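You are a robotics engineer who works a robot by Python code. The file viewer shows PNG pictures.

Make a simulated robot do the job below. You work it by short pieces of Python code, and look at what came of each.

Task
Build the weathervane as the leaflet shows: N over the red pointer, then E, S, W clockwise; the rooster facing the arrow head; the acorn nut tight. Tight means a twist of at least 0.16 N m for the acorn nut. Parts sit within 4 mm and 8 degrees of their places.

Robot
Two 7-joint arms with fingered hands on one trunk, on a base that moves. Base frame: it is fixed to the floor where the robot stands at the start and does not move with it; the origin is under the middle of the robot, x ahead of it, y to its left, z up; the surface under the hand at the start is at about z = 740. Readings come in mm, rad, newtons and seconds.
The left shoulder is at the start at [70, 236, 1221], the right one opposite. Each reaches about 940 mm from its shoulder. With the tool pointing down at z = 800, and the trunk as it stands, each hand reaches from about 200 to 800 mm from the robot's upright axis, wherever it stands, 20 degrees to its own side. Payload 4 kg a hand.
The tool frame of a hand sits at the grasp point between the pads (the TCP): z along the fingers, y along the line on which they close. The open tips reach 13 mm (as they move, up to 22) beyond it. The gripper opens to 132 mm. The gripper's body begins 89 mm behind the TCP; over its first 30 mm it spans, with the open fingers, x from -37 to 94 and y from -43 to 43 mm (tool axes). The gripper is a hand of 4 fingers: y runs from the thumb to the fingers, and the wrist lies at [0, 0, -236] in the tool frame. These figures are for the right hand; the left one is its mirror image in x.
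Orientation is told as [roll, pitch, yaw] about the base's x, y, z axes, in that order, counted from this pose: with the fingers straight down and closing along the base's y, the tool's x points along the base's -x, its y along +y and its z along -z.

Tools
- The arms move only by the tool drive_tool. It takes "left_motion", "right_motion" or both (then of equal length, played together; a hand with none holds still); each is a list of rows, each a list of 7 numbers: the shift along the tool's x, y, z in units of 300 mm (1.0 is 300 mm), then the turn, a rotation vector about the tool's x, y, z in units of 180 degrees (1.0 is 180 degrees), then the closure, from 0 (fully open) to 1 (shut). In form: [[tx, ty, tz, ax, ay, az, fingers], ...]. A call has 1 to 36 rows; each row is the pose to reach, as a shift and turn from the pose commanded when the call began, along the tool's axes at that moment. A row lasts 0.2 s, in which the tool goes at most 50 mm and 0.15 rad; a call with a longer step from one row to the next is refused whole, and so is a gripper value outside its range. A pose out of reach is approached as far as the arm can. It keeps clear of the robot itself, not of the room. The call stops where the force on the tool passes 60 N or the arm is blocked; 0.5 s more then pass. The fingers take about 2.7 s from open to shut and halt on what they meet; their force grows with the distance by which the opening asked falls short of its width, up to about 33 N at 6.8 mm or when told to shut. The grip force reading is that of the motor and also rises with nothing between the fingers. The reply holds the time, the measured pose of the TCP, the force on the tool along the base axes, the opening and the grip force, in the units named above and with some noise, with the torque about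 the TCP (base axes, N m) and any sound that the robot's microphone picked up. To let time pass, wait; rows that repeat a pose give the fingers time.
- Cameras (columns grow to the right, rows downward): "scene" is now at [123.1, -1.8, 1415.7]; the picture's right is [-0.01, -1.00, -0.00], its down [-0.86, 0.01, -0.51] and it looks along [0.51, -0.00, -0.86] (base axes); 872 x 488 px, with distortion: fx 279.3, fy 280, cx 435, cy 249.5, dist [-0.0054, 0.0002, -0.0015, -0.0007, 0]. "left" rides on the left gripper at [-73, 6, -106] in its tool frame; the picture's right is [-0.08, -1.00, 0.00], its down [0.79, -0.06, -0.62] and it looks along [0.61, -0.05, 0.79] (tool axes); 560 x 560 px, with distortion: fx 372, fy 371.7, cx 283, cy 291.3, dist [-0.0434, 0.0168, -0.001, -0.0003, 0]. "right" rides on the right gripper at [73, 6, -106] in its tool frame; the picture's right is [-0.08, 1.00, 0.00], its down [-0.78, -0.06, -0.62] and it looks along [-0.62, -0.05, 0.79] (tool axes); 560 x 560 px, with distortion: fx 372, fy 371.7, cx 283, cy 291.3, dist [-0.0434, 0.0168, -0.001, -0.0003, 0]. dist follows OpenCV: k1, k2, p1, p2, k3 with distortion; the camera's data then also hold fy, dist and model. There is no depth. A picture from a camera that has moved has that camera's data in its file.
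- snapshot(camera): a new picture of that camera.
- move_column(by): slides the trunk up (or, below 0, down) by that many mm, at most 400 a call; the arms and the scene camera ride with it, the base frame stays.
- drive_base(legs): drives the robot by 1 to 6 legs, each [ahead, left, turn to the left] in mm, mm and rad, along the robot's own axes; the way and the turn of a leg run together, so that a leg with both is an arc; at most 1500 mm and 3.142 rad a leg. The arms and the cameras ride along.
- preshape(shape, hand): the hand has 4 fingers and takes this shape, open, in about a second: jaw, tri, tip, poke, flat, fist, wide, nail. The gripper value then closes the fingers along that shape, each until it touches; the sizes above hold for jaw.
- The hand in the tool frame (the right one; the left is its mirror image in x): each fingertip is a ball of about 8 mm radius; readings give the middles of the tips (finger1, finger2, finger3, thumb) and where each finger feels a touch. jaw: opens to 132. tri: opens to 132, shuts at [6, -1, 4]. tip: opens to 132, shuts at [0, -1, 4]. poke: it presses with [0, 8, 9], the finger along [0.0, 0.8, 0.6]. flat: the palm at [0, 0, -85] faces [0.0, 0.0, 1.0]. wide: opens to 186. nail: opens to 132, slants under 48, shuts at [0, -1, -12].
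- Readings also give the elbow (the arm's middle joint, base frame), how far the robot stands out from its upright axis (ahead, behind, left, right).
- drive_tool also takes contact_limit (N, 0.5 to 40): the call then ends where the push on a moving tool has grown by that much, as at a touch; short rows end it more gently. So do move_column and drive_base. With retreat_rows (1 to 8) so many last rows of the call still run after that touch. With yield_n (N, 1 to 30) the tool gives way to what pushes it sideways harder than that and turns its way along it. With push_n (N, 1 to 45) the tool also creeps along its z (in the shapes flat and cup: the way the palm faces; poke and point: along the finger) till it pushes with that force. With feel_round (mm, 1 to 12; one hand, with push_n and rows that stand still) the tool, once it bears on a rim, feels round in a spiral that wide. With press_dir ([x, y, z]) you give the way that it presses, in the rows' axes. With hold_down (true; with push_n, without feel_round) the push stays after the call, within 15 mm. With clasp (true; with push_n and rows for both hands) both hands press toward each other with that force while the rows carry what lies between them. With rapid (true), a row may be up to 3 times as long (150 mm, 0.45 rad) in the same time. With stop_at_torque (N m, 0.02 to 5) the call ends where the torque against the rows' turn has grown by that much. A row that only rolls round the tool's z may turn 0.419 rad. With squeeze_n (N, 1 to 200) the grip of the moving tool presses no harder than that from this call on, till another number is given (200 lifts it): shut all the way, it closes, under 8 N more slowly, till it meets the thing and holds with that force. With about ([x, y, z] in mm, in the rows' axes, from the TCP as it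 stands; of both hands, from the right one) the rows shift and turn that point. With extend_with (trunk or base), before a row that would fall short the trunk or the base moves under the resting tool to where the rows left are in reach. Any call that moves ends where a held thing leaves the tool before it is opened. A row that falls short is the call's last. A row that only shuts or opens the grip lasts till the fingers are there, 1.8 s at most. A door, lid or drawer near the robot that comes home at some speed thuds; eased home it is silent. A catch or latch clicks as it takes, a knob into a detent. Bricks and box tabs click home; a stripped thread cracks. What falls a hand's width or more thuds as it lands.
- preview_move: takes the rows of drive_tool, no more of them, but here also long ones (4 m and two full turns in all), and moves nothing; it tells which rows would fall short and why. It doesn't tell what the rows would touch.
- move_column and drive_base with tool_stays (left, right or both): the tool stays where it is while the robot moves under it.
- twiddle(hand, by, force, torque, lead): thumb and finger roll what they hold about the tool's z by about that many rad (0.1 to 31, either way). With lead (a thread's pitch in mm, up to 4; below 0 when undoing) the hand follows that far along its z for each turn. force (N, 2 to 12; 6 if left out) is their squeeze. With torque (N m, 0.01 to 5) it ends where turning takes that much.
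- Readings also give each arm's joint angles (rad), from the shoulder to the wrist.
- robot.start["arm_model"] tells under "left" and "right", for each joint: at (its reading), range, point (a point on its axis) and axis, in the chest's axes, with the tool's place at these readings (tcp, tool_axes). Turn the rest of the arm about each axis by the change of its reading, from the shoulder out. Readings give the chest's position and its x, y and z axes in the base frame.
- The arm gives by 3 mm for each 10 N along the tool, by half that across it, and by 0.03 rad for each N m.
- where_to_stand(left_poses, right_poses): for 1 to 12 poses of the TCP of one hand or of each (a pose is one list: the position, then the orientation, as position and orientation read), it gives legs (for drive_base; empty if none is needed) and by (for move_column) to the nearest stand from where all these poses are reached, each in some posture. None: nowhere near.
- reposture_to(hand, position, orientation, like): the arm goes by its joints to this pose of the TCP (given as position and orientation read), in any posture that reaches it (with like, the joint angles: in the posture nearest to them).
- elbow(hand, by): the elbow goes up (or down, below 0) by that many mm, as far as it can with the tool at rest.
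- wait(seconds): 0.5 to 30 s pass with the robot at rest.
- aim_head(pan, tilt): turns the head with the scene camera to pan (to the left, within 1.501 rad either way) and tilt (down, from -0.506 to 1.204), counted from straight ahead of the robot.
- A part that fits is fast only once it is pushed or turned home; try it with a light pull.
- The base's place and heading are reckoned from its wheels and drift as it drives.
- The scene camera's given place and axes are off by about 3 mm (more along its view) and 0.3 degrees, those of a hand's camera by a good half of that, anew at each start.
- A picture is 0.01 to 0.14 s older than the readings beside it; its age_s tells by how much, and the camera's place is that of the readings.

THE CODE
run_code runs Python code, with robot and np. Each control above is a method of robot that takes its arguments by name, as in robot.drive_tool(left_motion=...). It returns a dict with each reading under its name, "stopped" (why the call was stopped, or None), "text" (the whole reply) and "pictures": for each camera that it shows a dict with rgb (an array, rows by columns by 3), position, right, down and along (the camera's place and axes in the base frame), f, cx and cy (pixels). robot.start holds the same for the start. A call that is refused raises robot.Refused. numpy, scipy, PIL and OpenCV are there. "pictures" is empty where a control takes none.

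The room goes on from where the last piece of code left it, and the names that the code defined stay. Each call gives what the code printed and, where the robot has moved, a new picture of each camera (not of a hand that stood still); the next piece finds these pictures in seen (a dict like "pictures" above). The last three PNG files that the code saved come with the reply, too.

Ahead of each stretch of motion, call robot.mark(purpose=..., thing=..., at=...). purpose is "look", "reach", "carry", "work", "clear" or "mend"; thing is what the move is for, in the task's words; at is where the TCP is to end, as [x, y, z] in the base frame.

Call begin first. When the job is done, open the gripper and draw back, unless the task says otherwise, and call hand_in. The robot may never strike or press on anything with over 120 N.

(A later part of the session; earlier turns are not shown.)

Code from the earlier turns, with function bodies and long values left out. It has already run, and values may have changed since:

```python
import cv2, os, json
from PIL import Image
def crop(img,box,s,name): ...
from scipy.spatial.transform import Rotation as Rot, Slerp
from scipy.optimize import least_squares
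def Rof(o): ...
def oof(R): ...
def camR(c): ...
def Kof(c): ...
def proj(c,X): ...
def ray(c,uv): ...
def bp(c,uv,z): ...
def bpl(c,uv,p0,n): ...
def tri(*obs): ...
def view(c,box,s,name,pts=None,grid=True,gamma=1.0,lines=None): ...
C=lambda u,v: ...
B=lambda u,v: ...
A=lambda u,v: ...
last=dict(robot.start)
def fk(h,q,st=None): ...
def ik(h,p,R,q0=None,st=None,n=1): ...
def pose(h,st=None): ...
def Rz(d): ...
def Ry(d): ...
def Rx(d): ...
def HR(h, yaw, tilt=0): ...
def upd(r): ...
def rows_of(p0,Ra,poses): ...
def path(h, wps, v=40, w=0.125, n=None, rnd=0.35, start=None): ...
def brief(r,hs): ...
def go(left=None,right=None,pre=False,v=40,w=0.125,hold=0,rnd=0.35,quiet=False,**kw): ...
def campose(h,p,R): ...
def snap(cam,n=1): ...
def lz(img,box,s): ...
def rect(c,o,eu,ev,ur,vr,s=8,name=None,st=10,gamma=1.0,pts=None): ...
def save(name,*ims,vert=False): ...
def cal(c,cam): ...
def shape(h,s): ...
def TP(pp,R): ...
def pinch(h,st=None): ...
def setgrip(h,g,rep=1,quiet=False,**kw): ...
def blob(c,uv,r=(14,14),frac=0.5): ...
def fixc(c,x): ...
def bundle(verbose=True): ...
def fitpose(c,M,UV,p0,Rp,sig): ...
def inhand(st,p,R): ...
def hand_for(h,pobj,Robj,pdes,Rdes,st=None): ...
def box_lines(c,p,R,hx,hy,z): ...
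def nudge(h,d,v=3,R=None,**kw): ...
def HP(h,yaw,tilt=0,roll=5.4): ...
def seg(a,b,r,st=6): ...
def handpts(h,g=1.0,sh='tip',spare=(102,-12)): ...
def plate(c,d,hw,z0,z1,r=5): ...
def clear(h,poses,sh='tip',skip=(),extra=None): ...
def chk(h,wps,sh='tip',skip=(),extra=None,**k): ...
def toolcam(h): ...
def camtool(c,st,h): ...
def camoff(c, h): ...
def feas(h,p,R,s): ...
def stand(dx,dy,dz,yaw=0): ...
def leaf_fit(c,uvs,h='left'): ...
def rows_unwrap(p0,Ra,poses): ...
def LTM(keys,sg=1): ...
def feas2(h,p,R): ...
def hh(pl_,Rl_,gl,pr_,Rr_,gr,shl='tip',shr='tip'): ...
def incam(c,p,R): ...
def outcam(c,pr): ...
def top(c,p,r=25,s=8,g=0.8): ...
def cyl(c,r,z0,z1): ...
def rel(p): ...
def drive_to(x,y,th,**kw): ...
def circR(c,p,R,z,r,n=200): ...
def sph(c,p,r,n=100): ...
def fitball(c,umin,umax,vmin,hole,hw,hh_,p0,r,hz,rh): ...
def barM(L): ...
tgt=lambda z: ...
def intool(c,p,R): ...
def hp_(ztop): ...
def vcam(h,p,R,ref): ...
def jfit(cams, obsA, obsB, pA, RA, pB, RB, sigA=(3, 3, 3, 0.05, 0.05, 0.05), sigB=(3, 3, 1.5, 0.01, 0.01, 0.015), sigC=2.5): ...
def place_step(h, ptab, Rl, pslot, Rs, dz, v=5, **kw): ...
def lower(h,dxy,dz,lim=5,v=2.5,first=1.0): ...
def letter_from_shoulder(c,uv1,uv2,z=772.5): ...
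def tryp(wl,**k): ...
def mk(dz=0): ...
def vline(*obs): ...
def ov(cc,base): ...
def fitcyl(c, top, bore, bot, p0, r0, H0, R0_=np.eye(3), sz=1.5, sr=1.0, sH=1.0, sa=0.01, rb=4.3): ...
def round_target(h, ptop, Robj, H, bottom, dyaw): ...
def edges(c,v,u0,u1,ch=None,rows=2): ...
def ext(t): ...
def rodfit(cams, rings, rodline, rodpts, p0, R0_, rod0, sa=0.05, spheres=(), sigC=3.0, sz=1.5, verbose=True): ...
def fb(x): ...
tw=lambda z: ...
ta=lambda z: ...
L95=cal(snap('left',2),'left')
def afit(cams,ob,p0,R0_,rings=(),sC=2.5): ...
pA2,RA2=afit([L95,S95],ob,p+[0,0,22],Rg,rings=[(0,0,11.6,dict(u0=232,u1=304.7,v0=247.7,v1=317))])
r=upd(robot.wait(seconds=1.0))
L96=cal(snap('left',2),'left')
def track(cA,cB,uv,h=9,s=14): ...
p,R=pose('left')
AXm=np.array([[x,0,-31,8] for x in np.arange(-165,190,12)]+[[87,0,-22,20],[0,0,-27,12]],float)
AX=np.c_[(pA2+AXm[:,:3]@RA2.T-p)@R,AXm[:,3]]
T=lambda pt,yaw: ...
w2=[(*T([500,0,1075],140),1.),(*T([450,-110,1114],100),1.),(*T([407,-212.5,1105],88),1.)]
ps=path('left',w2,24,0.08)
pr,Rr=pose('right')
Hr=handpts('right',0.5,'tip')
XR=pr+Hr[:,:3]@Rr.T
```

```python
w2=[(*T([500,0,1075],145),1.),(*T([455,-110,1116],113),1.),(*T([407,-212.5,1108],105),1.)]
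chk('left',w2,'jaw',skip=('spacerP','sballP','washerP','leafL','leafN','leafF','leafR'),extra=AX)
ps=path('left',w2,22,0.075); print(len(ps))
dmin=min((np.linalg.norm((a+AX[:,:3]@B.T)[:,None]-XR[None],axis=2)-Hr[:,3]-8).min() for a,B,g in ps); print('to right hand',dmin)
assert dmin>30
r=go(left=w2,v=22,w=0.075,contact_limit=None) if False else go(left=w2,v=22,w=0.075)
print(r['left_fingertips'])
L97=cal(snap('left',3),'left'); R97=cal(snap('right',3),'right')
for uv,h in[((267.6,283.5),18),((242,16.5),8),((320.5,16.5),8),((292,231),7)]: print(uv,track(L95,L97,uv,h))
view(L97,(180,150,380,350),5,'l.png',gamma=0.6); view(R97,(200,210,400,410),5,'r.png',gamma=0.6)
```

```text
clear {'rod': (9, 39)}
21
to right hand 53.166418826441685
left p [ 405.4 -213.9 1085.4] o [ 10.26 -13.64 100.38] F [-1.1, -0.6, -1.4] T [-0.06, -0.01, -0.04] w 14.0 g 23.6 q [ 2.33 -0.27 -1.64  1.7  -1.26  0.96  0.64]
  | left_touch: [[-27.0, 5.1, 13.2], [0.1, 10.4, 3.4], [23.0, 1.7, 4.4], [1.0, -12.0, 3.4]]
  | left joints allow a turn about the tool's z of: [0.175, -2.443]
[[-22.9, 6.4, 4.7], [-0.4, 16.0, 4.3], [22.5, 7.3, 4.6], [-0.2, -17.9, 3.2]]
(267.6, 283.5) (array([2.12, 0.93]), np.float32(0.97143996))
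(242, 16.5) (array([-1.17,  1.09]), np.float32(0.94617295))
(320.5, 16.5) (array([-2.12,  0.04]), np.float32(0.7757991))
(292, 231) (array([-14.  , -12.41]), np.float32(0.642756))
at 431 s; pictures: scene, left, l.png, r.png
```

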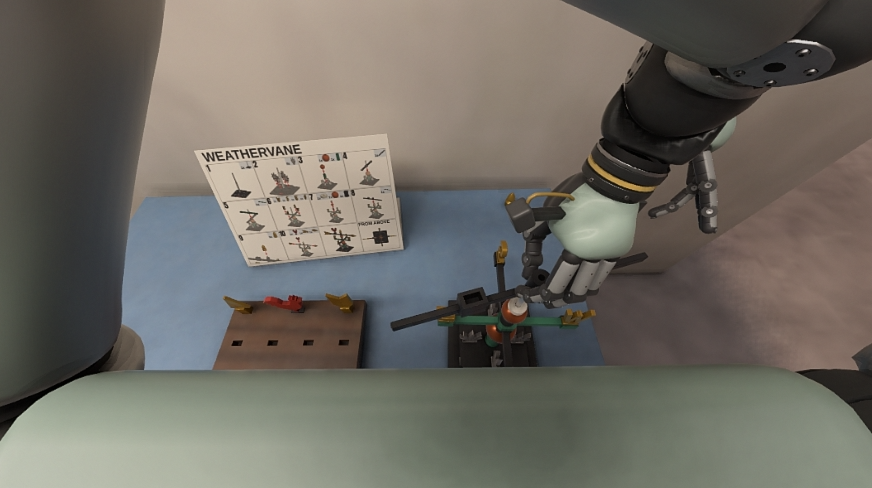

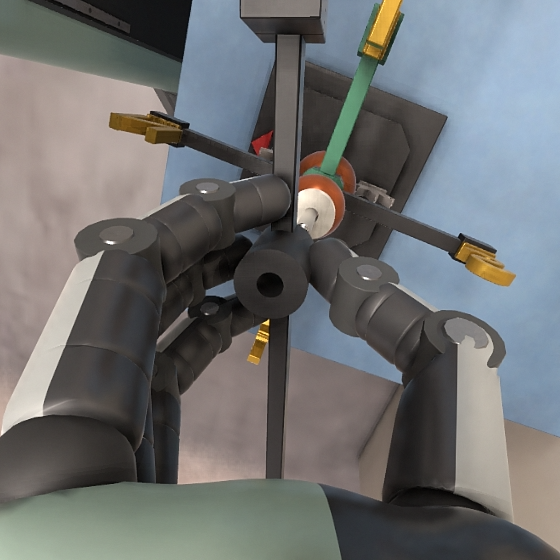

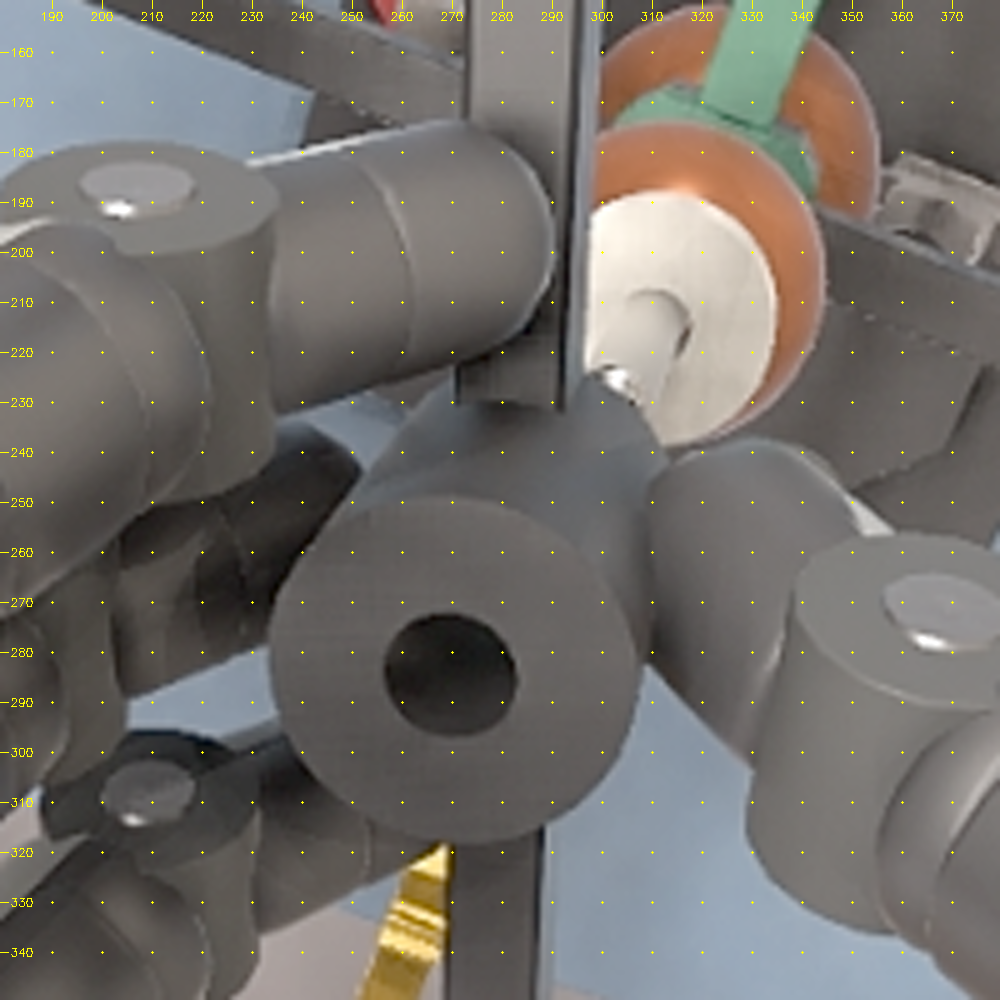

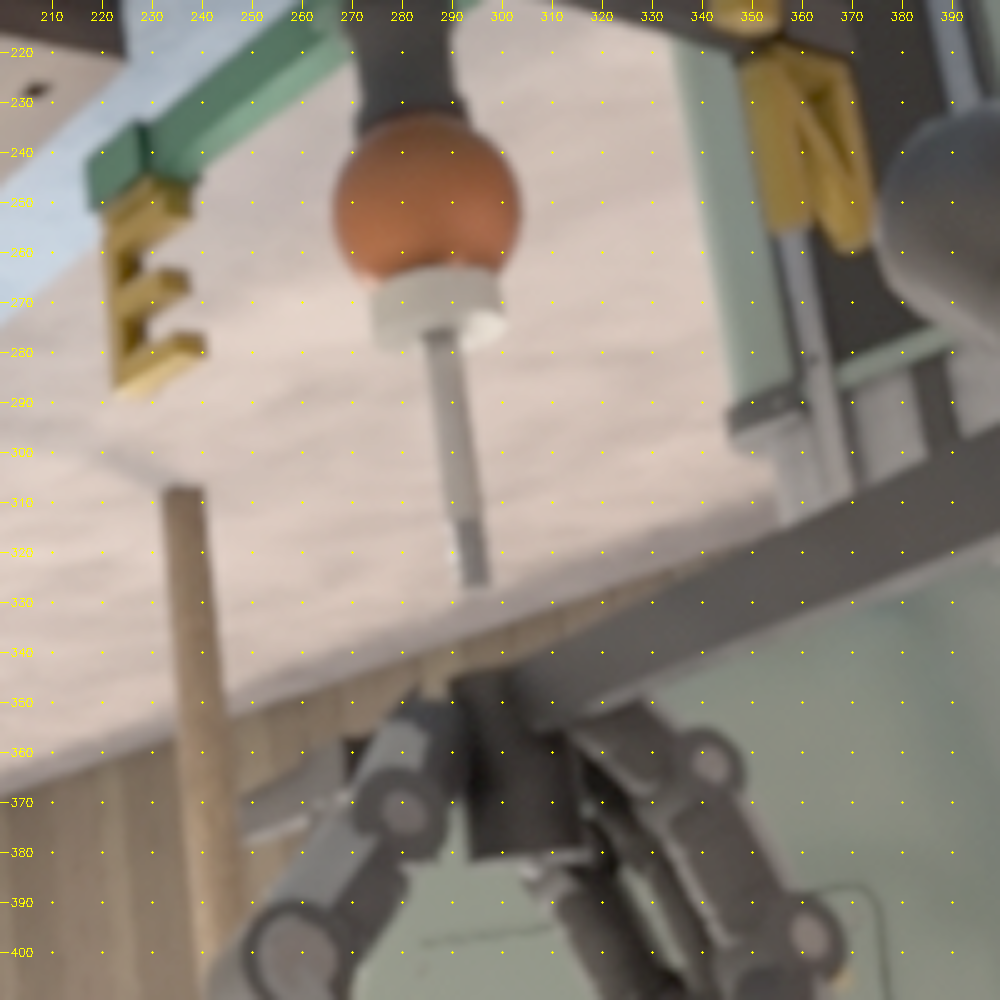

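```python
S97=cal(snap('scene',3),'scene')
a=view(S97,(380,240,660,345),4,None,gamma=0.6)
b=view(L97,(220,0,360,60),8,None,gamma=0.6)
Image.fromarray(np.vstack([a,b])).save('s.png')
view(R97,(265,305,335,395),11,'r.png',gamma=0.5)
view(R97,(0,0,560,560),1.7,'r2.png',gamma=0.7,grid=False)
```

```text
at 431 s; pictures: s.png, r.png, r2.png
```

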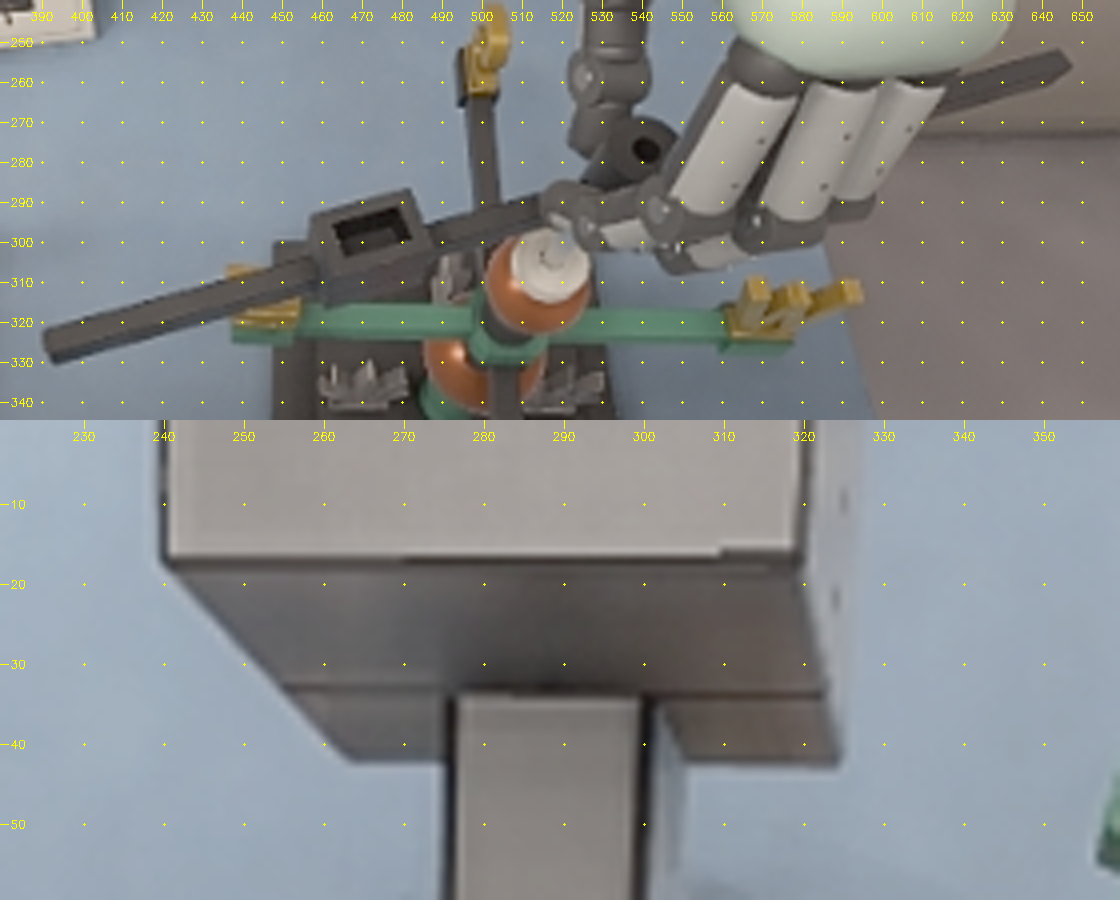

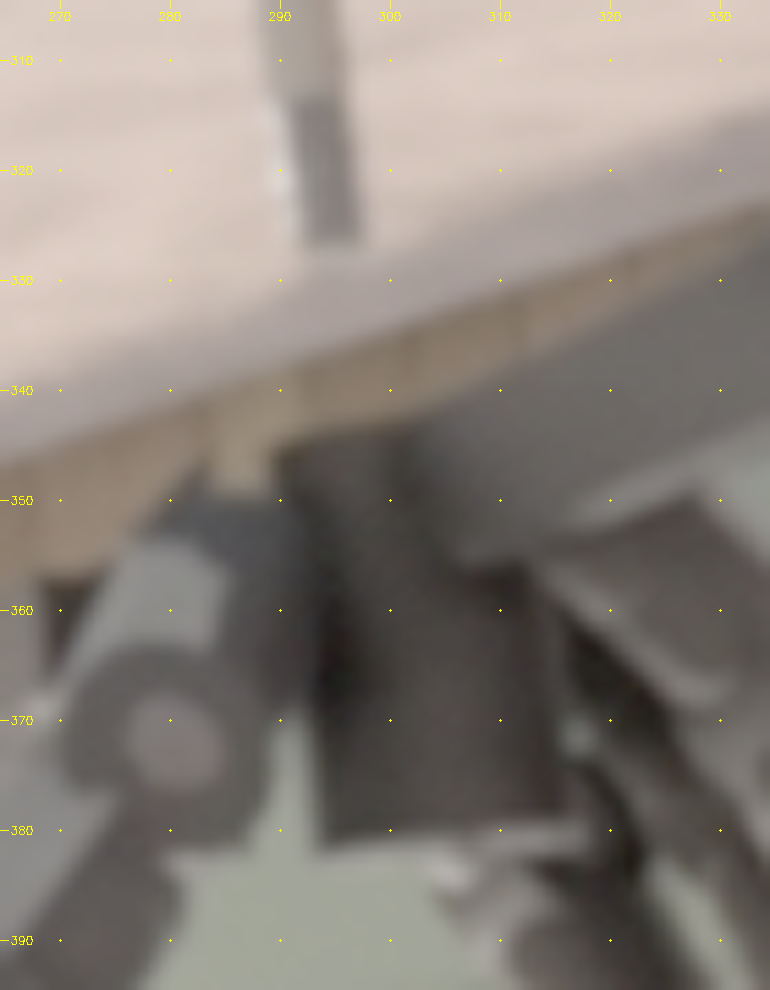

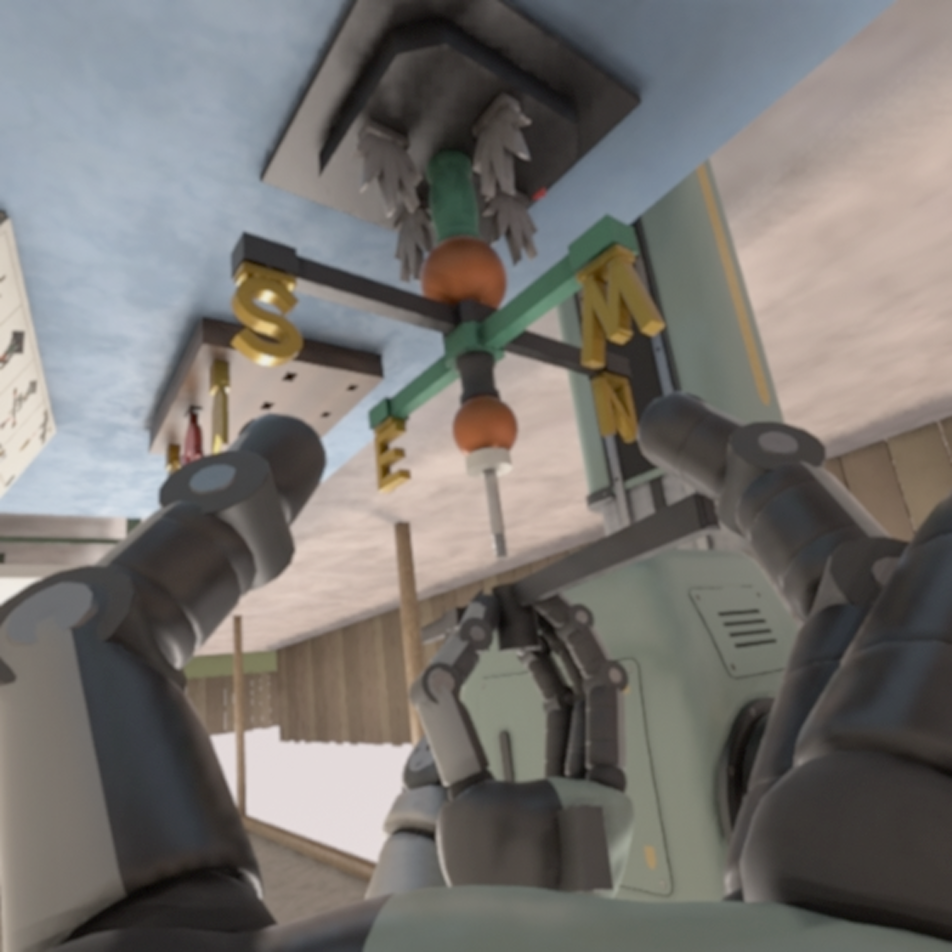

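```python
def afit2(cams,ob,rings,p0,R0_,rodrings,rodline,rodpts,rod0,sC=2.5):
    n=len(cams)
    def un(x): return p0+x[:3],R0_@Rot.from_rotvec(x[3:6]).as_matrix(),rod0+x[6:9],13.3+x[9],[np.zeros(3)]+[x[10+3*i:13+3*i] for i in range(n-1)]
    def f(x):
        a,Ra,rod,rw,d=un(x); o=[]
        for i,m,uv,s in ob: o+=list((proj(cams[i],a+Ra@np.array(m,float)+d[i])[0]-uv)/s)
        for i,z,r_,ft in rings:
            e=ext(circR(cams[i],a+d[i],Ra,z,r_)); o+=[(e[k]-v)/0.4 for k,v in ft.items()]
        for i,z,r_,ft in rodrings:
            e=ext(circR(cams[i],rod+d[i],np.eye(3),z,rw if r_ is None else r_)); o+=[(e[k]-v)/0.4 for k,v in ft.items()]
        for i,u,v in rodline:
            L=proj(cams[i],rod+d[i]+np.outer(np.linspace(-200,20,45),[0,0,1.])); k=np.argsort(L[:,1]); o.append((np.interp(v,L[k,1],L[k,0])-u)/0.4)
        for i,dz,uv in rodpts: o+=list((proj(cams[i],rod+d[i]+[0,0,dz])[0]-uv)/0.4)
        return np.r_[o,x[:3]/5,x[3:6]/0.1,x[6:9]/[4,4,1.5],x[9]/1,x[10:]/sC]
    s=least_squares(f,np.zeros(10+3*(n-1))); a,Ra,rod,rw,d=un(s.x)
    print('res(sig)',np.round(s.fun[:-10-3*(n-1)],1).tolist())
    b=a-38.4*Ra[:,2]
    print('top',a,'rpy',np.degrees(Rot.from_matrix(Ra).as_euler('xyz')),'bottom',b,'rod',rod,'rw',round(rw,1),d[1:]); print('bottom-rod',b-rod); return a,Ra,rod
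ob=[(0,(0,0,0),(269.7,284.5),.4),(0,(11,4,-24),(271,230),.8),(0,(11,-4,-24),(292,231.3),.8),(0,(71.5,10.5,-7),(240.3,17),1.),(0,(71.5,-10.5,-7),(319,17),1.),(0,(71.5,10.5,-38),(263.3,42),1.),(0,(71.5,-10.5,-38),(324.7,42.7),1.),
    (2,(189,0,-24),(391,324.7),1.),(2,(-165,0,-24),(646,254.3),1.),(2,(87,0,-7),(472.2,296.3),.8),(2,(0,0,0),(541.3,276.8),.4)]
rings=[(0,0,11.6,dict(u0=233.5,u1=307,v0=249,v1=318.3)),(1,0,11.6,dict(u0=293.5,u1=317.3)),(1,-38.4,11.6,dict(u0=289.3))]
rodrings=[(0,-53.2,None,dict(u1=335,v0=187.7,v1=238.5)),(0,-53.2,4.3,dict(u1=317.7,v0=207.2)),(1,-53.2,None,dict(u0=274,u1=301,vc=276)),(2,-53.2,None,dict(u0=507.3,u1=527,v1=314.3))]
ob+=[(1,(0,0,0),(305.3,380.7),.6)]
pA3,RA3,rod3=afit2([L97,R97,S97],ob,rings,np.array([406,-213,1107.]),Rz(105),rodrings,[(1,287.7,280),(1,289.8,295),(1,291.9,310)],[(1,0,(294,326.8))],np.array([407,-212.5,1050.7]))
```

```text
res(sig) [-0.3, 0.7, -0.9, 0.2, 0.4, 0.5, -0.3, 0.1, 2.3, 0.6, -1.3, 0.2, 0.2, 0.4, -1.3, 0.9, -1.1, 0.0, 0.5, 1.8, -0.4, -0.2, -0.5, 1.3, -0.4, -0.8, 0.4, -1.4, -1.5, -0.5, -1.7, 1.7, 1.2, -0.5, 0.4, -2.2, -0.6, 1.2, -0.1, 1.8, -0.3, -1.3, 1.1, 0.9, 0.7, 1.0, -0.3]
top [ 404.92 -213.39 1106.83] rpy [  1.4   -0.36 105.26] bottom [ 403.95 -213.4  1068.45] rod [ 407.74 -211.96 1053.07] rw 14.4 [array([-1.  ,  2.17, -3.48]), array([-0.57,  0.95,  0.67])]
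bottom-rod [-3.79 -1.44 15.38]
at 431 s; pictures: none, as the robot has not moved
```

```python
pn,Rn=hand_for('left',pA3,RA3,rod3+[0,0,38.4+3.5],Rz(105)); print(pn-pose('left')[0])
r=go(left=[(pn,Rn,1.)],v=5)
L98=cal(snap('left',3),'left'); R98=cal(snap('right',3),'right'); S98=cal(snap('scene',3),'scene')
for uv,h in[((269.7,284.5),18),((240.3,17),8),((319,17),8)]: print(uv,track(L97,L98,uv,h))
view(L98,(220,160,370,330),6,'l.png',gamma=0.6); view(R98,(265,295,335,385),11,'r.png',gamma=0.5); view(S98,(380,240,660,345),4,'s.png',gamma=0.6)
```

```text
[  3.36   1.43 -11.85]
left p [ 409.5 -210.6 1077. ] o [  9.   -13.46 100.67] F [0.0, -0.3, -1.1] T [-0.03, -0.01, 0.06] w 13.6 g 24.2 q [ 2.33 -0.27 -1.67  1.73 -1.21  0.94  0.68]
  | left_touch: [[-27.0, 5.1, 13.9], [0.5, 11.1, 3.9], [22.3, 0.7, 3.9], [0.3, -12.4, 2.9]]
  | left joints allow a turn about the tool's z of: [0.0, -2.443]
(269.7, 284.5) (array([ 0.9 , -1.34]), np.float32(0.9790831))
(240.3, 17) (array([-1.69,  0.71]), np.float32(0.95227313))
(319, 17) (array([-2.97, -0.08]), np.float32(0.9818506))
at 433 s; pictures: scene, left, l.png, r.png, s.png
```

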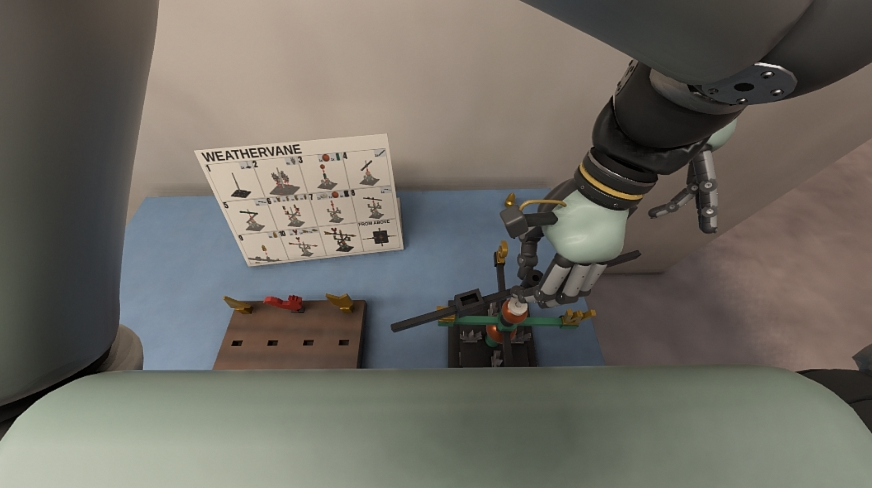

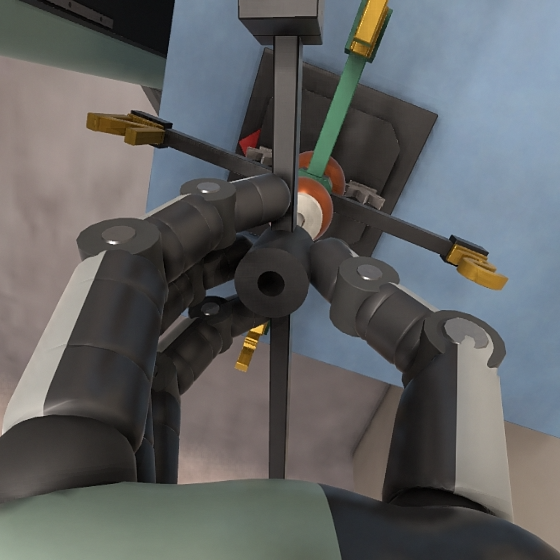

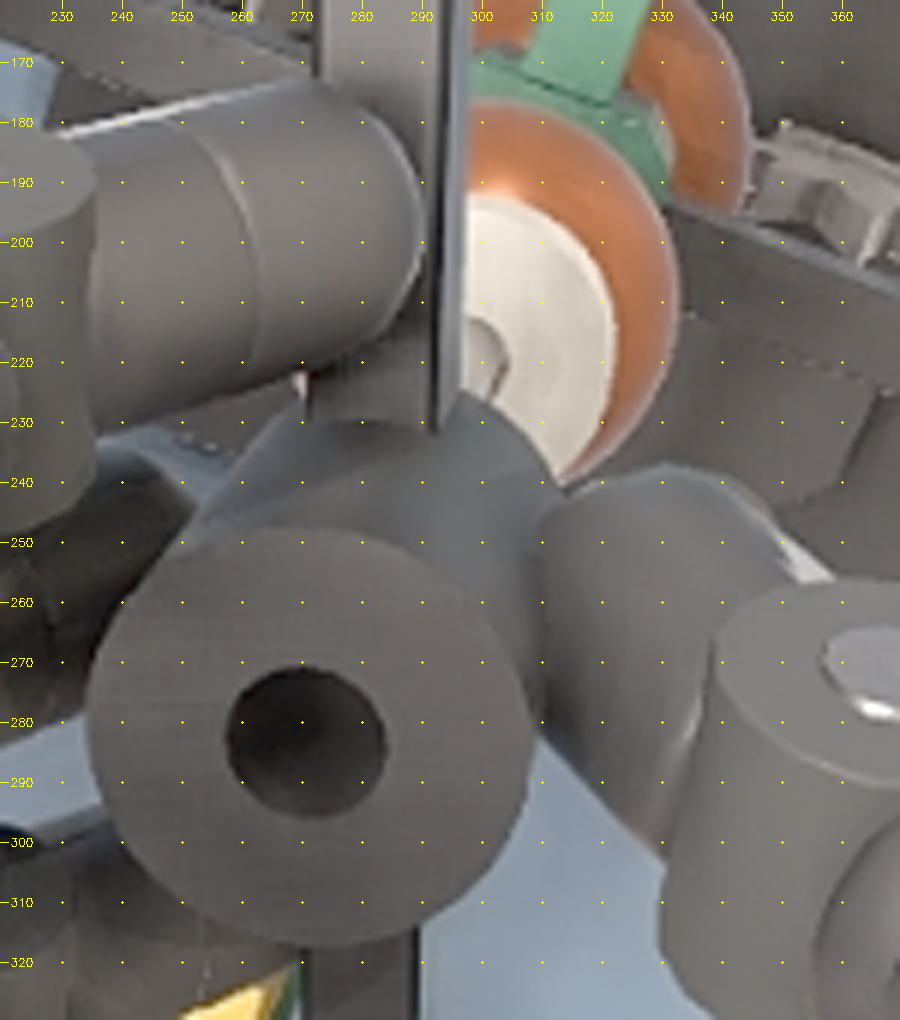

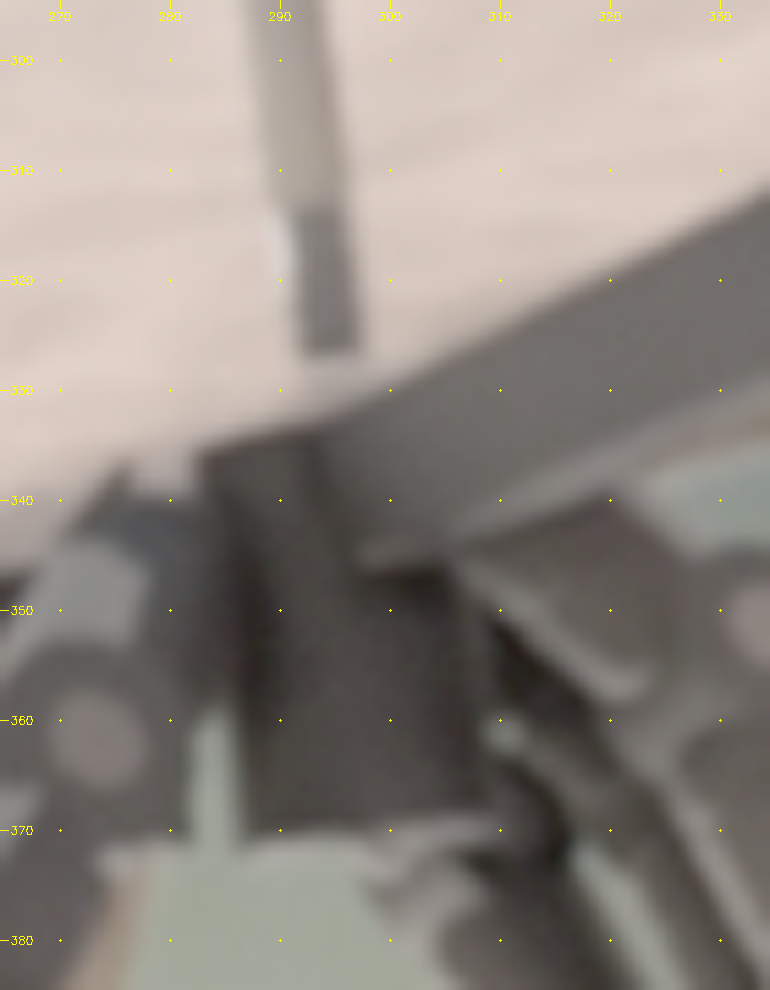

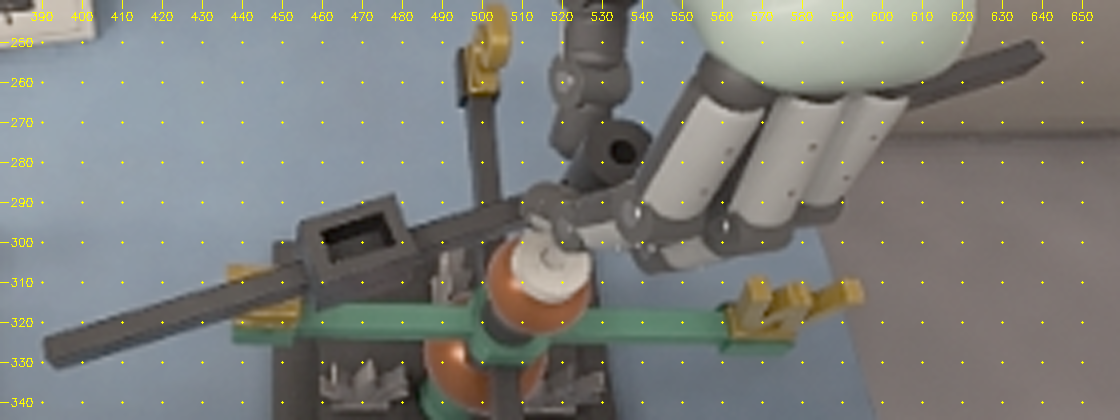

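```python
ob=[(0,(0,0,0),(270.7,283.2),.4),(0,(11,4,-24),(271,229.3),.8),(0,(11,-4,-24),(292,231.3),.8),(0,(71.5,10.5,-7),(238.6,17.7),1.),(0,(71.5,-10.5,-7),(316.5,17),1.),
    (2,(189,0,-24),(391.3,327),1.),(2,(-165,0,-24),(638.7,251.8),1.),(2,(87,0,-7),(469,298),.8),(2,(0,0,0),(535.2,277.5),.4),(1,(0,0,0),(298.5,370),.6)]
rings=[(0,0,11.6,dict(u0=234,u1=308.3,v0=247.3,v1=317.3)),(1,0,11.6,dict(u0=286.6,u1=310.3)),(1,-38.4,11.6,dict(u0=282.2))]
rodrings=[(0,-53.2,None,dict(u1=322.3,v0=192.2)),(0,-53.2,4.3,dict(u1=304.6,v0=212.7)),(1,-53.2,None,dict(u0=274,u1=301,vc=276)),(2,-53.2,None,dict(u0=507.3,u1=527,v1=314.3))]
pA4,RA4,rod4=afit2([L98,R98,S98],ob,rings,np.array([409,-210,1098.]),Rz(105),rodrings,[(1,287.7,280),(1,289.8,295),(1,291.9,310)],[(1,0,(294,326.8))],np.array([407,-212.5,1050.7]))
```

```text
res(sig) [-0.3, 0.6, -1.1, 1.3, 0.2, 0.3, -0.4, 0.1, 1.9, 0.1, -1.1, 1.1, -1.2, 0.1, -0.1, 1.9, -0.7, -0.1, -0.6, 1.1, 0.5, -1.2, 0.3, -1.1, -1.1, -0.5, -0.6, 1.6, 1.4, -0.5, -2.8, -1.0, 0.8, -0.0, 2.1, -0.1, -1.7, 0.8, 0.6, 0.5, 1.0, -0.4]
top [ 409.24 -209.46 1095.44] rpy [  0.73   1.32 106.27] bottom [ 409.02 -210.45 1057.06] rod [ 408.2  -211.62 1052.49] rw 14.4 [array([-1.44,  1.93, -2.23]), array([-0.84,  0.42,  0.92])]
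bottom-rod [0.81 1.17 4.56]
at 433 s; pictures: none, as the robot has not moved
```

```python
p1,R1=hand_for('left',pA4,RA4,rod4+[0,0,38.4+2.0],Rz(106)); print(p1-pose('left')[0])
r=go(left=[(p1,R1,1.),(p1-[0,0,16],R1,1.)],v=2.5,rnd=0.1,contact_limit=3)
print(r['left_fingertips'])
R99=cal(snap('right',2),'right'); L99=cal(snap('left',2),'left')
view(R99,(250,260,350,380),8,'r.png',gamma=0.5)
for uv,h in[((270.7,283.2),18),((238.6,17.7),8),((316.5,17),8)]: print(uv,track(L98,L99,uv,h))
```

```text
[-0.93 -1.69 -2.57]
left p [ 407.4 -212.7 1068.4] o [  8.02 -15.13 100.5 ] F [-0.9, 1.4, -2.1] T [-0.05, 0.03, 0.03] w 13.9 g 24.0 q [ 2.22 -0.32 -1.59  1.66 -1.43  0.85  0.59]
STOPPED stopped in row 6 (left hand): the force on the tool changed by as much as was asked; the commanded pose now lies on the row's line, as far along as the tool got
  | left_touch: [[-27.1, 4.8, 13.8], [0.1, 10.6, 2.9], [22.9, 0.7, 3.9], [1.3, -12.4, 2.4]]
  | left joints allow a turn about the tool's z of: [0.0, -2.443]
  | stopped in row 6 (left hand): the force on the tool changed by as much as was asked; the commanded pose now lies on the row's line, as far along as the tool got
[[-22.9, 6.4, 4.7], [-0.4, 16.0, 4.3], [23.1, 7.0, 4.5], [-0.4, -18.4, 3.0]]
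(270.7, 283.2) (array([ 2.57, -0.1 ]), np.float32(0.9595922))
(238.6, 17.7) (array([0.87, 0.19]), np.float32(0.97917324))
(316.5, 17) (array([0.89, 0.01]), np.float32(0.97747177))
at 435 s; pictures: scene, left, r.png
```

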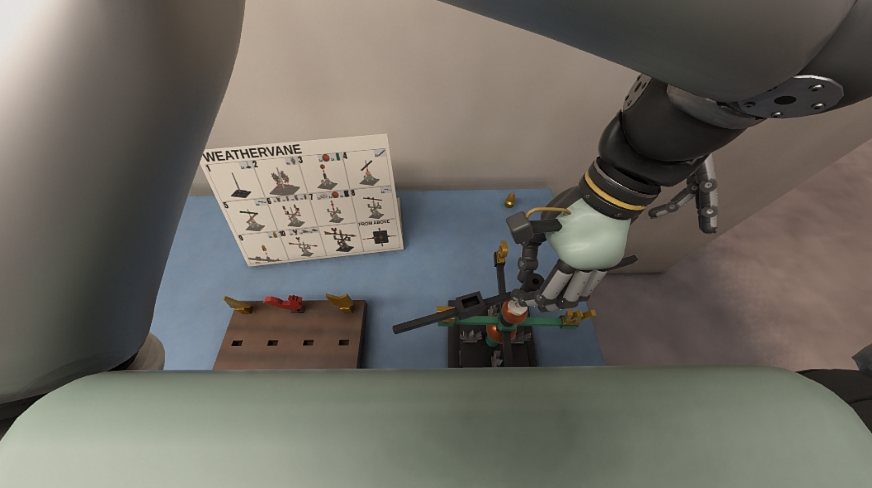

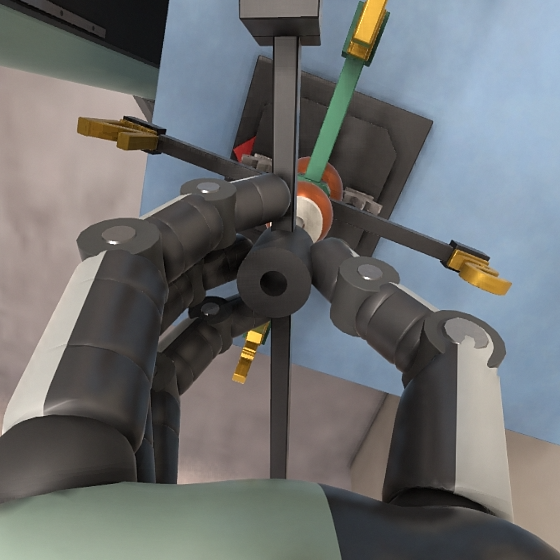

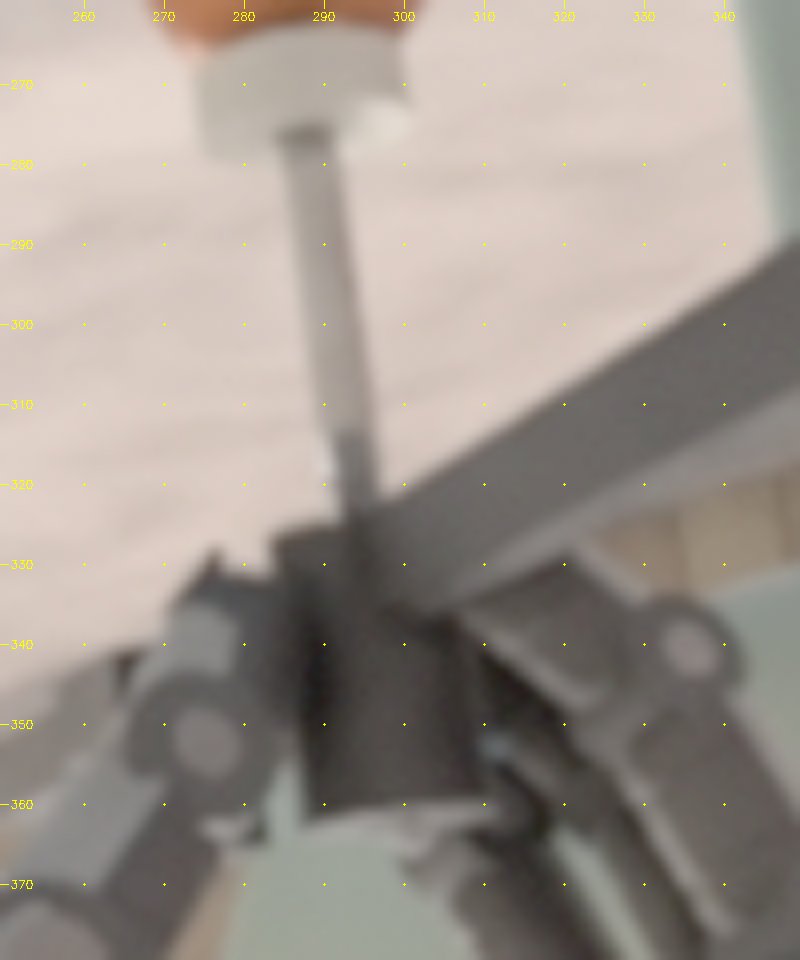

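```python
p,R=pose('left')
w=[(p+[0,0.2,-53],R,1.)]
tryp(w,v=5)
r=go(left=w,v=4,contact_limit=5)
print(r['left_fingertips'])
R100=cal(snap('right',2),'right'); L100=cal(snap('left',2),'left')
view(R100,(250,240,350,370),8,'r.png',gamma=0.5)
for uv,h in[((273,283.2),18),((239.5,17.7),8),((317.4,17),8)]: print(uv,track(L99,L100,uv,h))
```

```text
every row is in reach
left p [ 407.6 -212.4 1054. ] o [  8.02 -15.13 100.5 ] F [0.5, 1.9, -2.8] T [0.0, 0.0, 0.0] w 13.9 g 23.9 q [ 2.21 -0.32 -1.62  1.68 -1.38  0.83  0.62]
STOPPED stopped in row 6 (left hand): the force on the tool changed by as much as was asked; the commanded pose now lies on the row's line, as far along as the tool got
  | left_touch: [[-26.1, 5.0, 13.1], [0.3, 10.7, 3.2], [22.9, 0.4, 3.0], [1.1, -11.7, 3.2]]
  | left joints allow a turn about the tool's z of: [0.0, -2.269]
  | stopped in row 6 (left hand): the force on the tool changed by as much as was asked; the commanded pose now lies on the row's line, as far along as the tool got
[[-22.9, 6.4, 4.7], [-0.4, 16.0, 4.3], [23.1, 7.0, 4.5], [-0.4, -18.4, 3.0]]
(273, 283.2) (array([-0.22, -0.34]), np.float32(0.93880206))
(239.5, 17.7) (array([0.  , 0.07]), np.float32(0.996815))
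(317.4, 17) (array([-0.2 , -0.02]), np.float32(0.9823611))
at 437 s; pictures: scene, left, r.png
```

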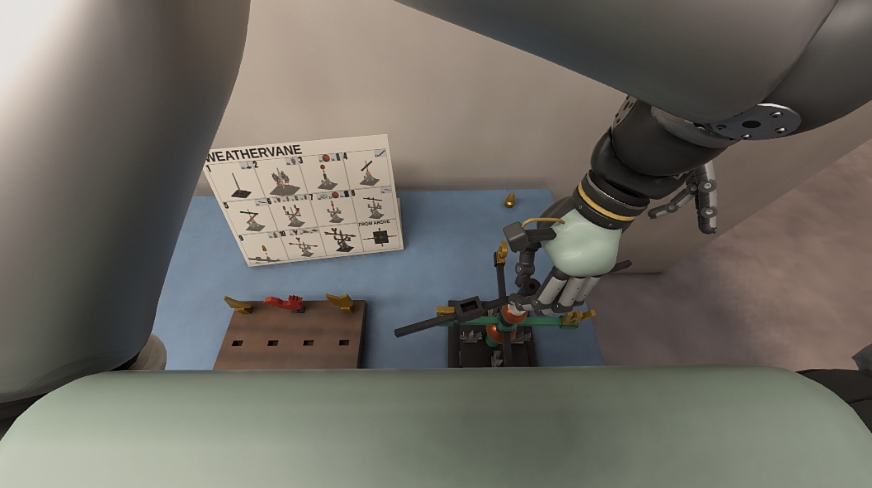

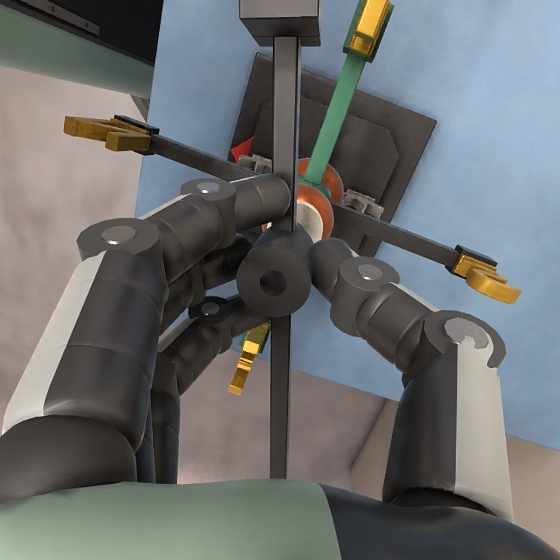

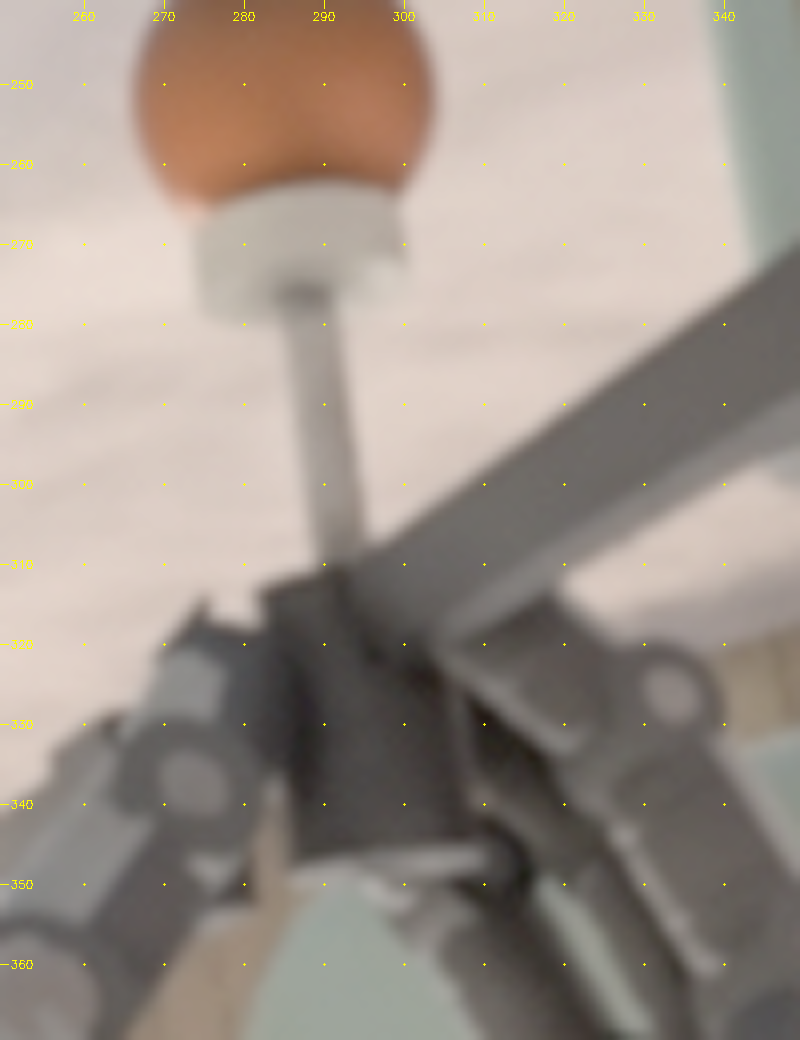

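```python
p,R=pose('left')
r=go(left=[(p+[0.1,0.4,-37],R,1.)],v=3.5,contact_limit=10)
print(r['left_fingertips'])
R101=cal(snap('right',2),'right'); L101=cal(snap('left',2),'left')
view(R101,(250,230,350,350),8,'r.png',gamma=0.5)
```

```text
left p [ 407.8 -213.7 1018. ] o [  8.14 -15.13 100.5 ] F [-2.4, 1.6, -0.5] T [-0.05, 0.01, 0.01] w 14.4 g 24.0 q [ 2.15 -0.34 -1.68  1.71 -1.31  0.77  0.67]
  | left_touch: [[-26.4, 4.8, 12.8], [0.0, 10.2, 3.2], [22.9, 1.5, 3.7], [1.1, -12.1, 3.0]]
  | left joints allow a turn about the tool's z of: [0.0, -2.269]
[[-22.9, 6.4, 4.7], [-0.4, 16.0, 4.3], [23.2, 6.2, 5.4], [0.2, -17.8, 2.9]]
at 440 s; pictures: scene, left, r.png
```

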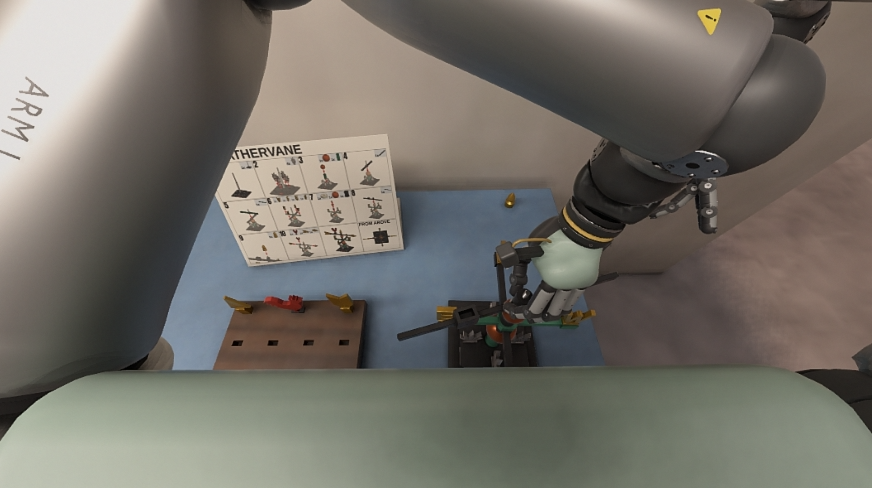

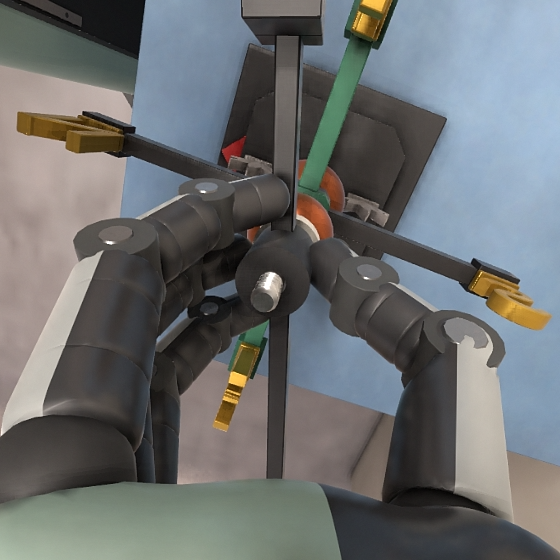

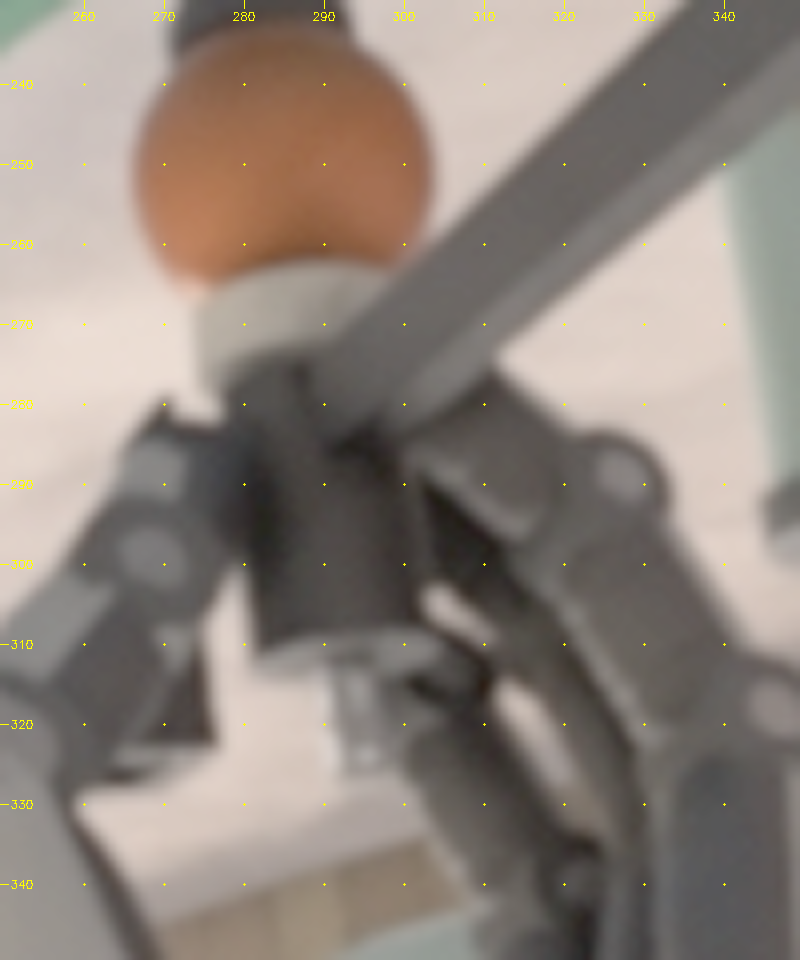

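```python
S101=cal(snap('scene',6),'scene')
view(S101,(490,180,530,220),18,'s.png',gamma=0.8)
names=[k for k,v in globals().items() if isinstance(v,dict) and 'rgb' in v and 'position' in v]
nutp=np.array([820.5,-316,765.])
out=[]
for k in names:
    c=globals()[k]
    try:
        d=nutp-c['position']; z=d@c['along']
        if z<=0: continue
        uv=proj(c,nutp)[0]; H,W=c['rgb'].shape[:2]
        if 10<uv[0]<W-10 and 10<uv[1]<H-10: out.append((round(c['f']/z,2),k,np.round(uv)))
    except Exception as e: pass
print(sorted(out,key=lambda t:-t[0])[:10])
```

```text
[(np.float64(2.58), 'R47c', array([145., 371.])), (np.float64(2.56), 'R48c', array([141., 363.])), (np.float64(2.0), 'R46c', array([182., 274.])), (np.float64(1.92), 'R49c', array([165., 273.])), (np.float64(1.59), 'L71', array([514., 541.])), (np.float64(1.52), 'L74', array([498., 525.])), (np.float64(1.34), 'L70', array([477., 461.])), (np.float64(1.27), 'L75', array([474., 441.])), (np.float64(1.16), 'L76', array([411., 510.])), (np.float64(0.82), 'R4', array([ 36., 350.]))]
at 440 s; pictures: s.png
```

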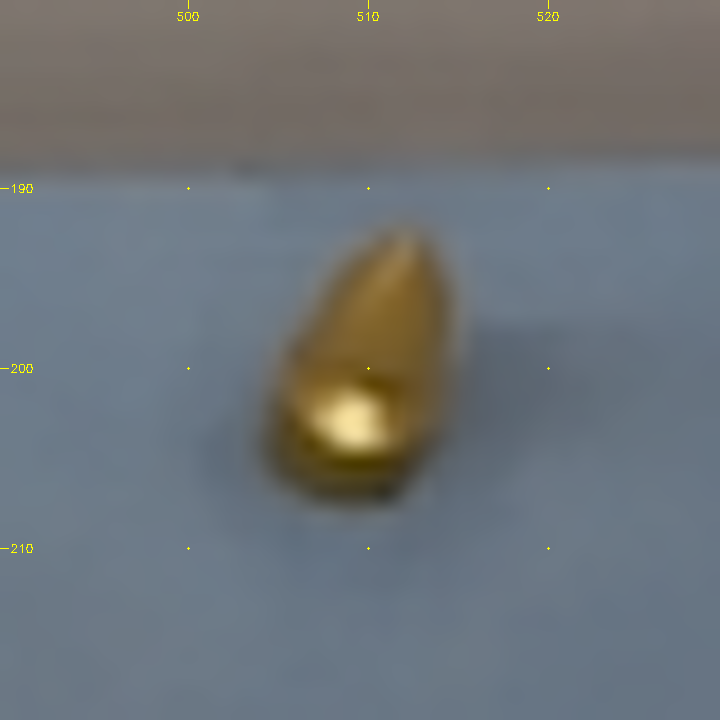

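```python
ims=[]
for k in['R47c','R46c','R49c','L71','L70','L75']:
    c=globals()[k]; u,v=proj(c,nutp)[0]; u=min(max(u,70),489); v=min(max(v,70),489)
    a=view(c,(u-70,v-70,u+70,v+70),2.6,None,gamma=0.7); ims.append(cv2.resize(a,(364,364)))
Image.fromarray(np.vstack([np.hstack(ims[:3]),np.hstack(ims[3:])])).save('n.png')
```

```text
at 440 s; pictures: n.png
```

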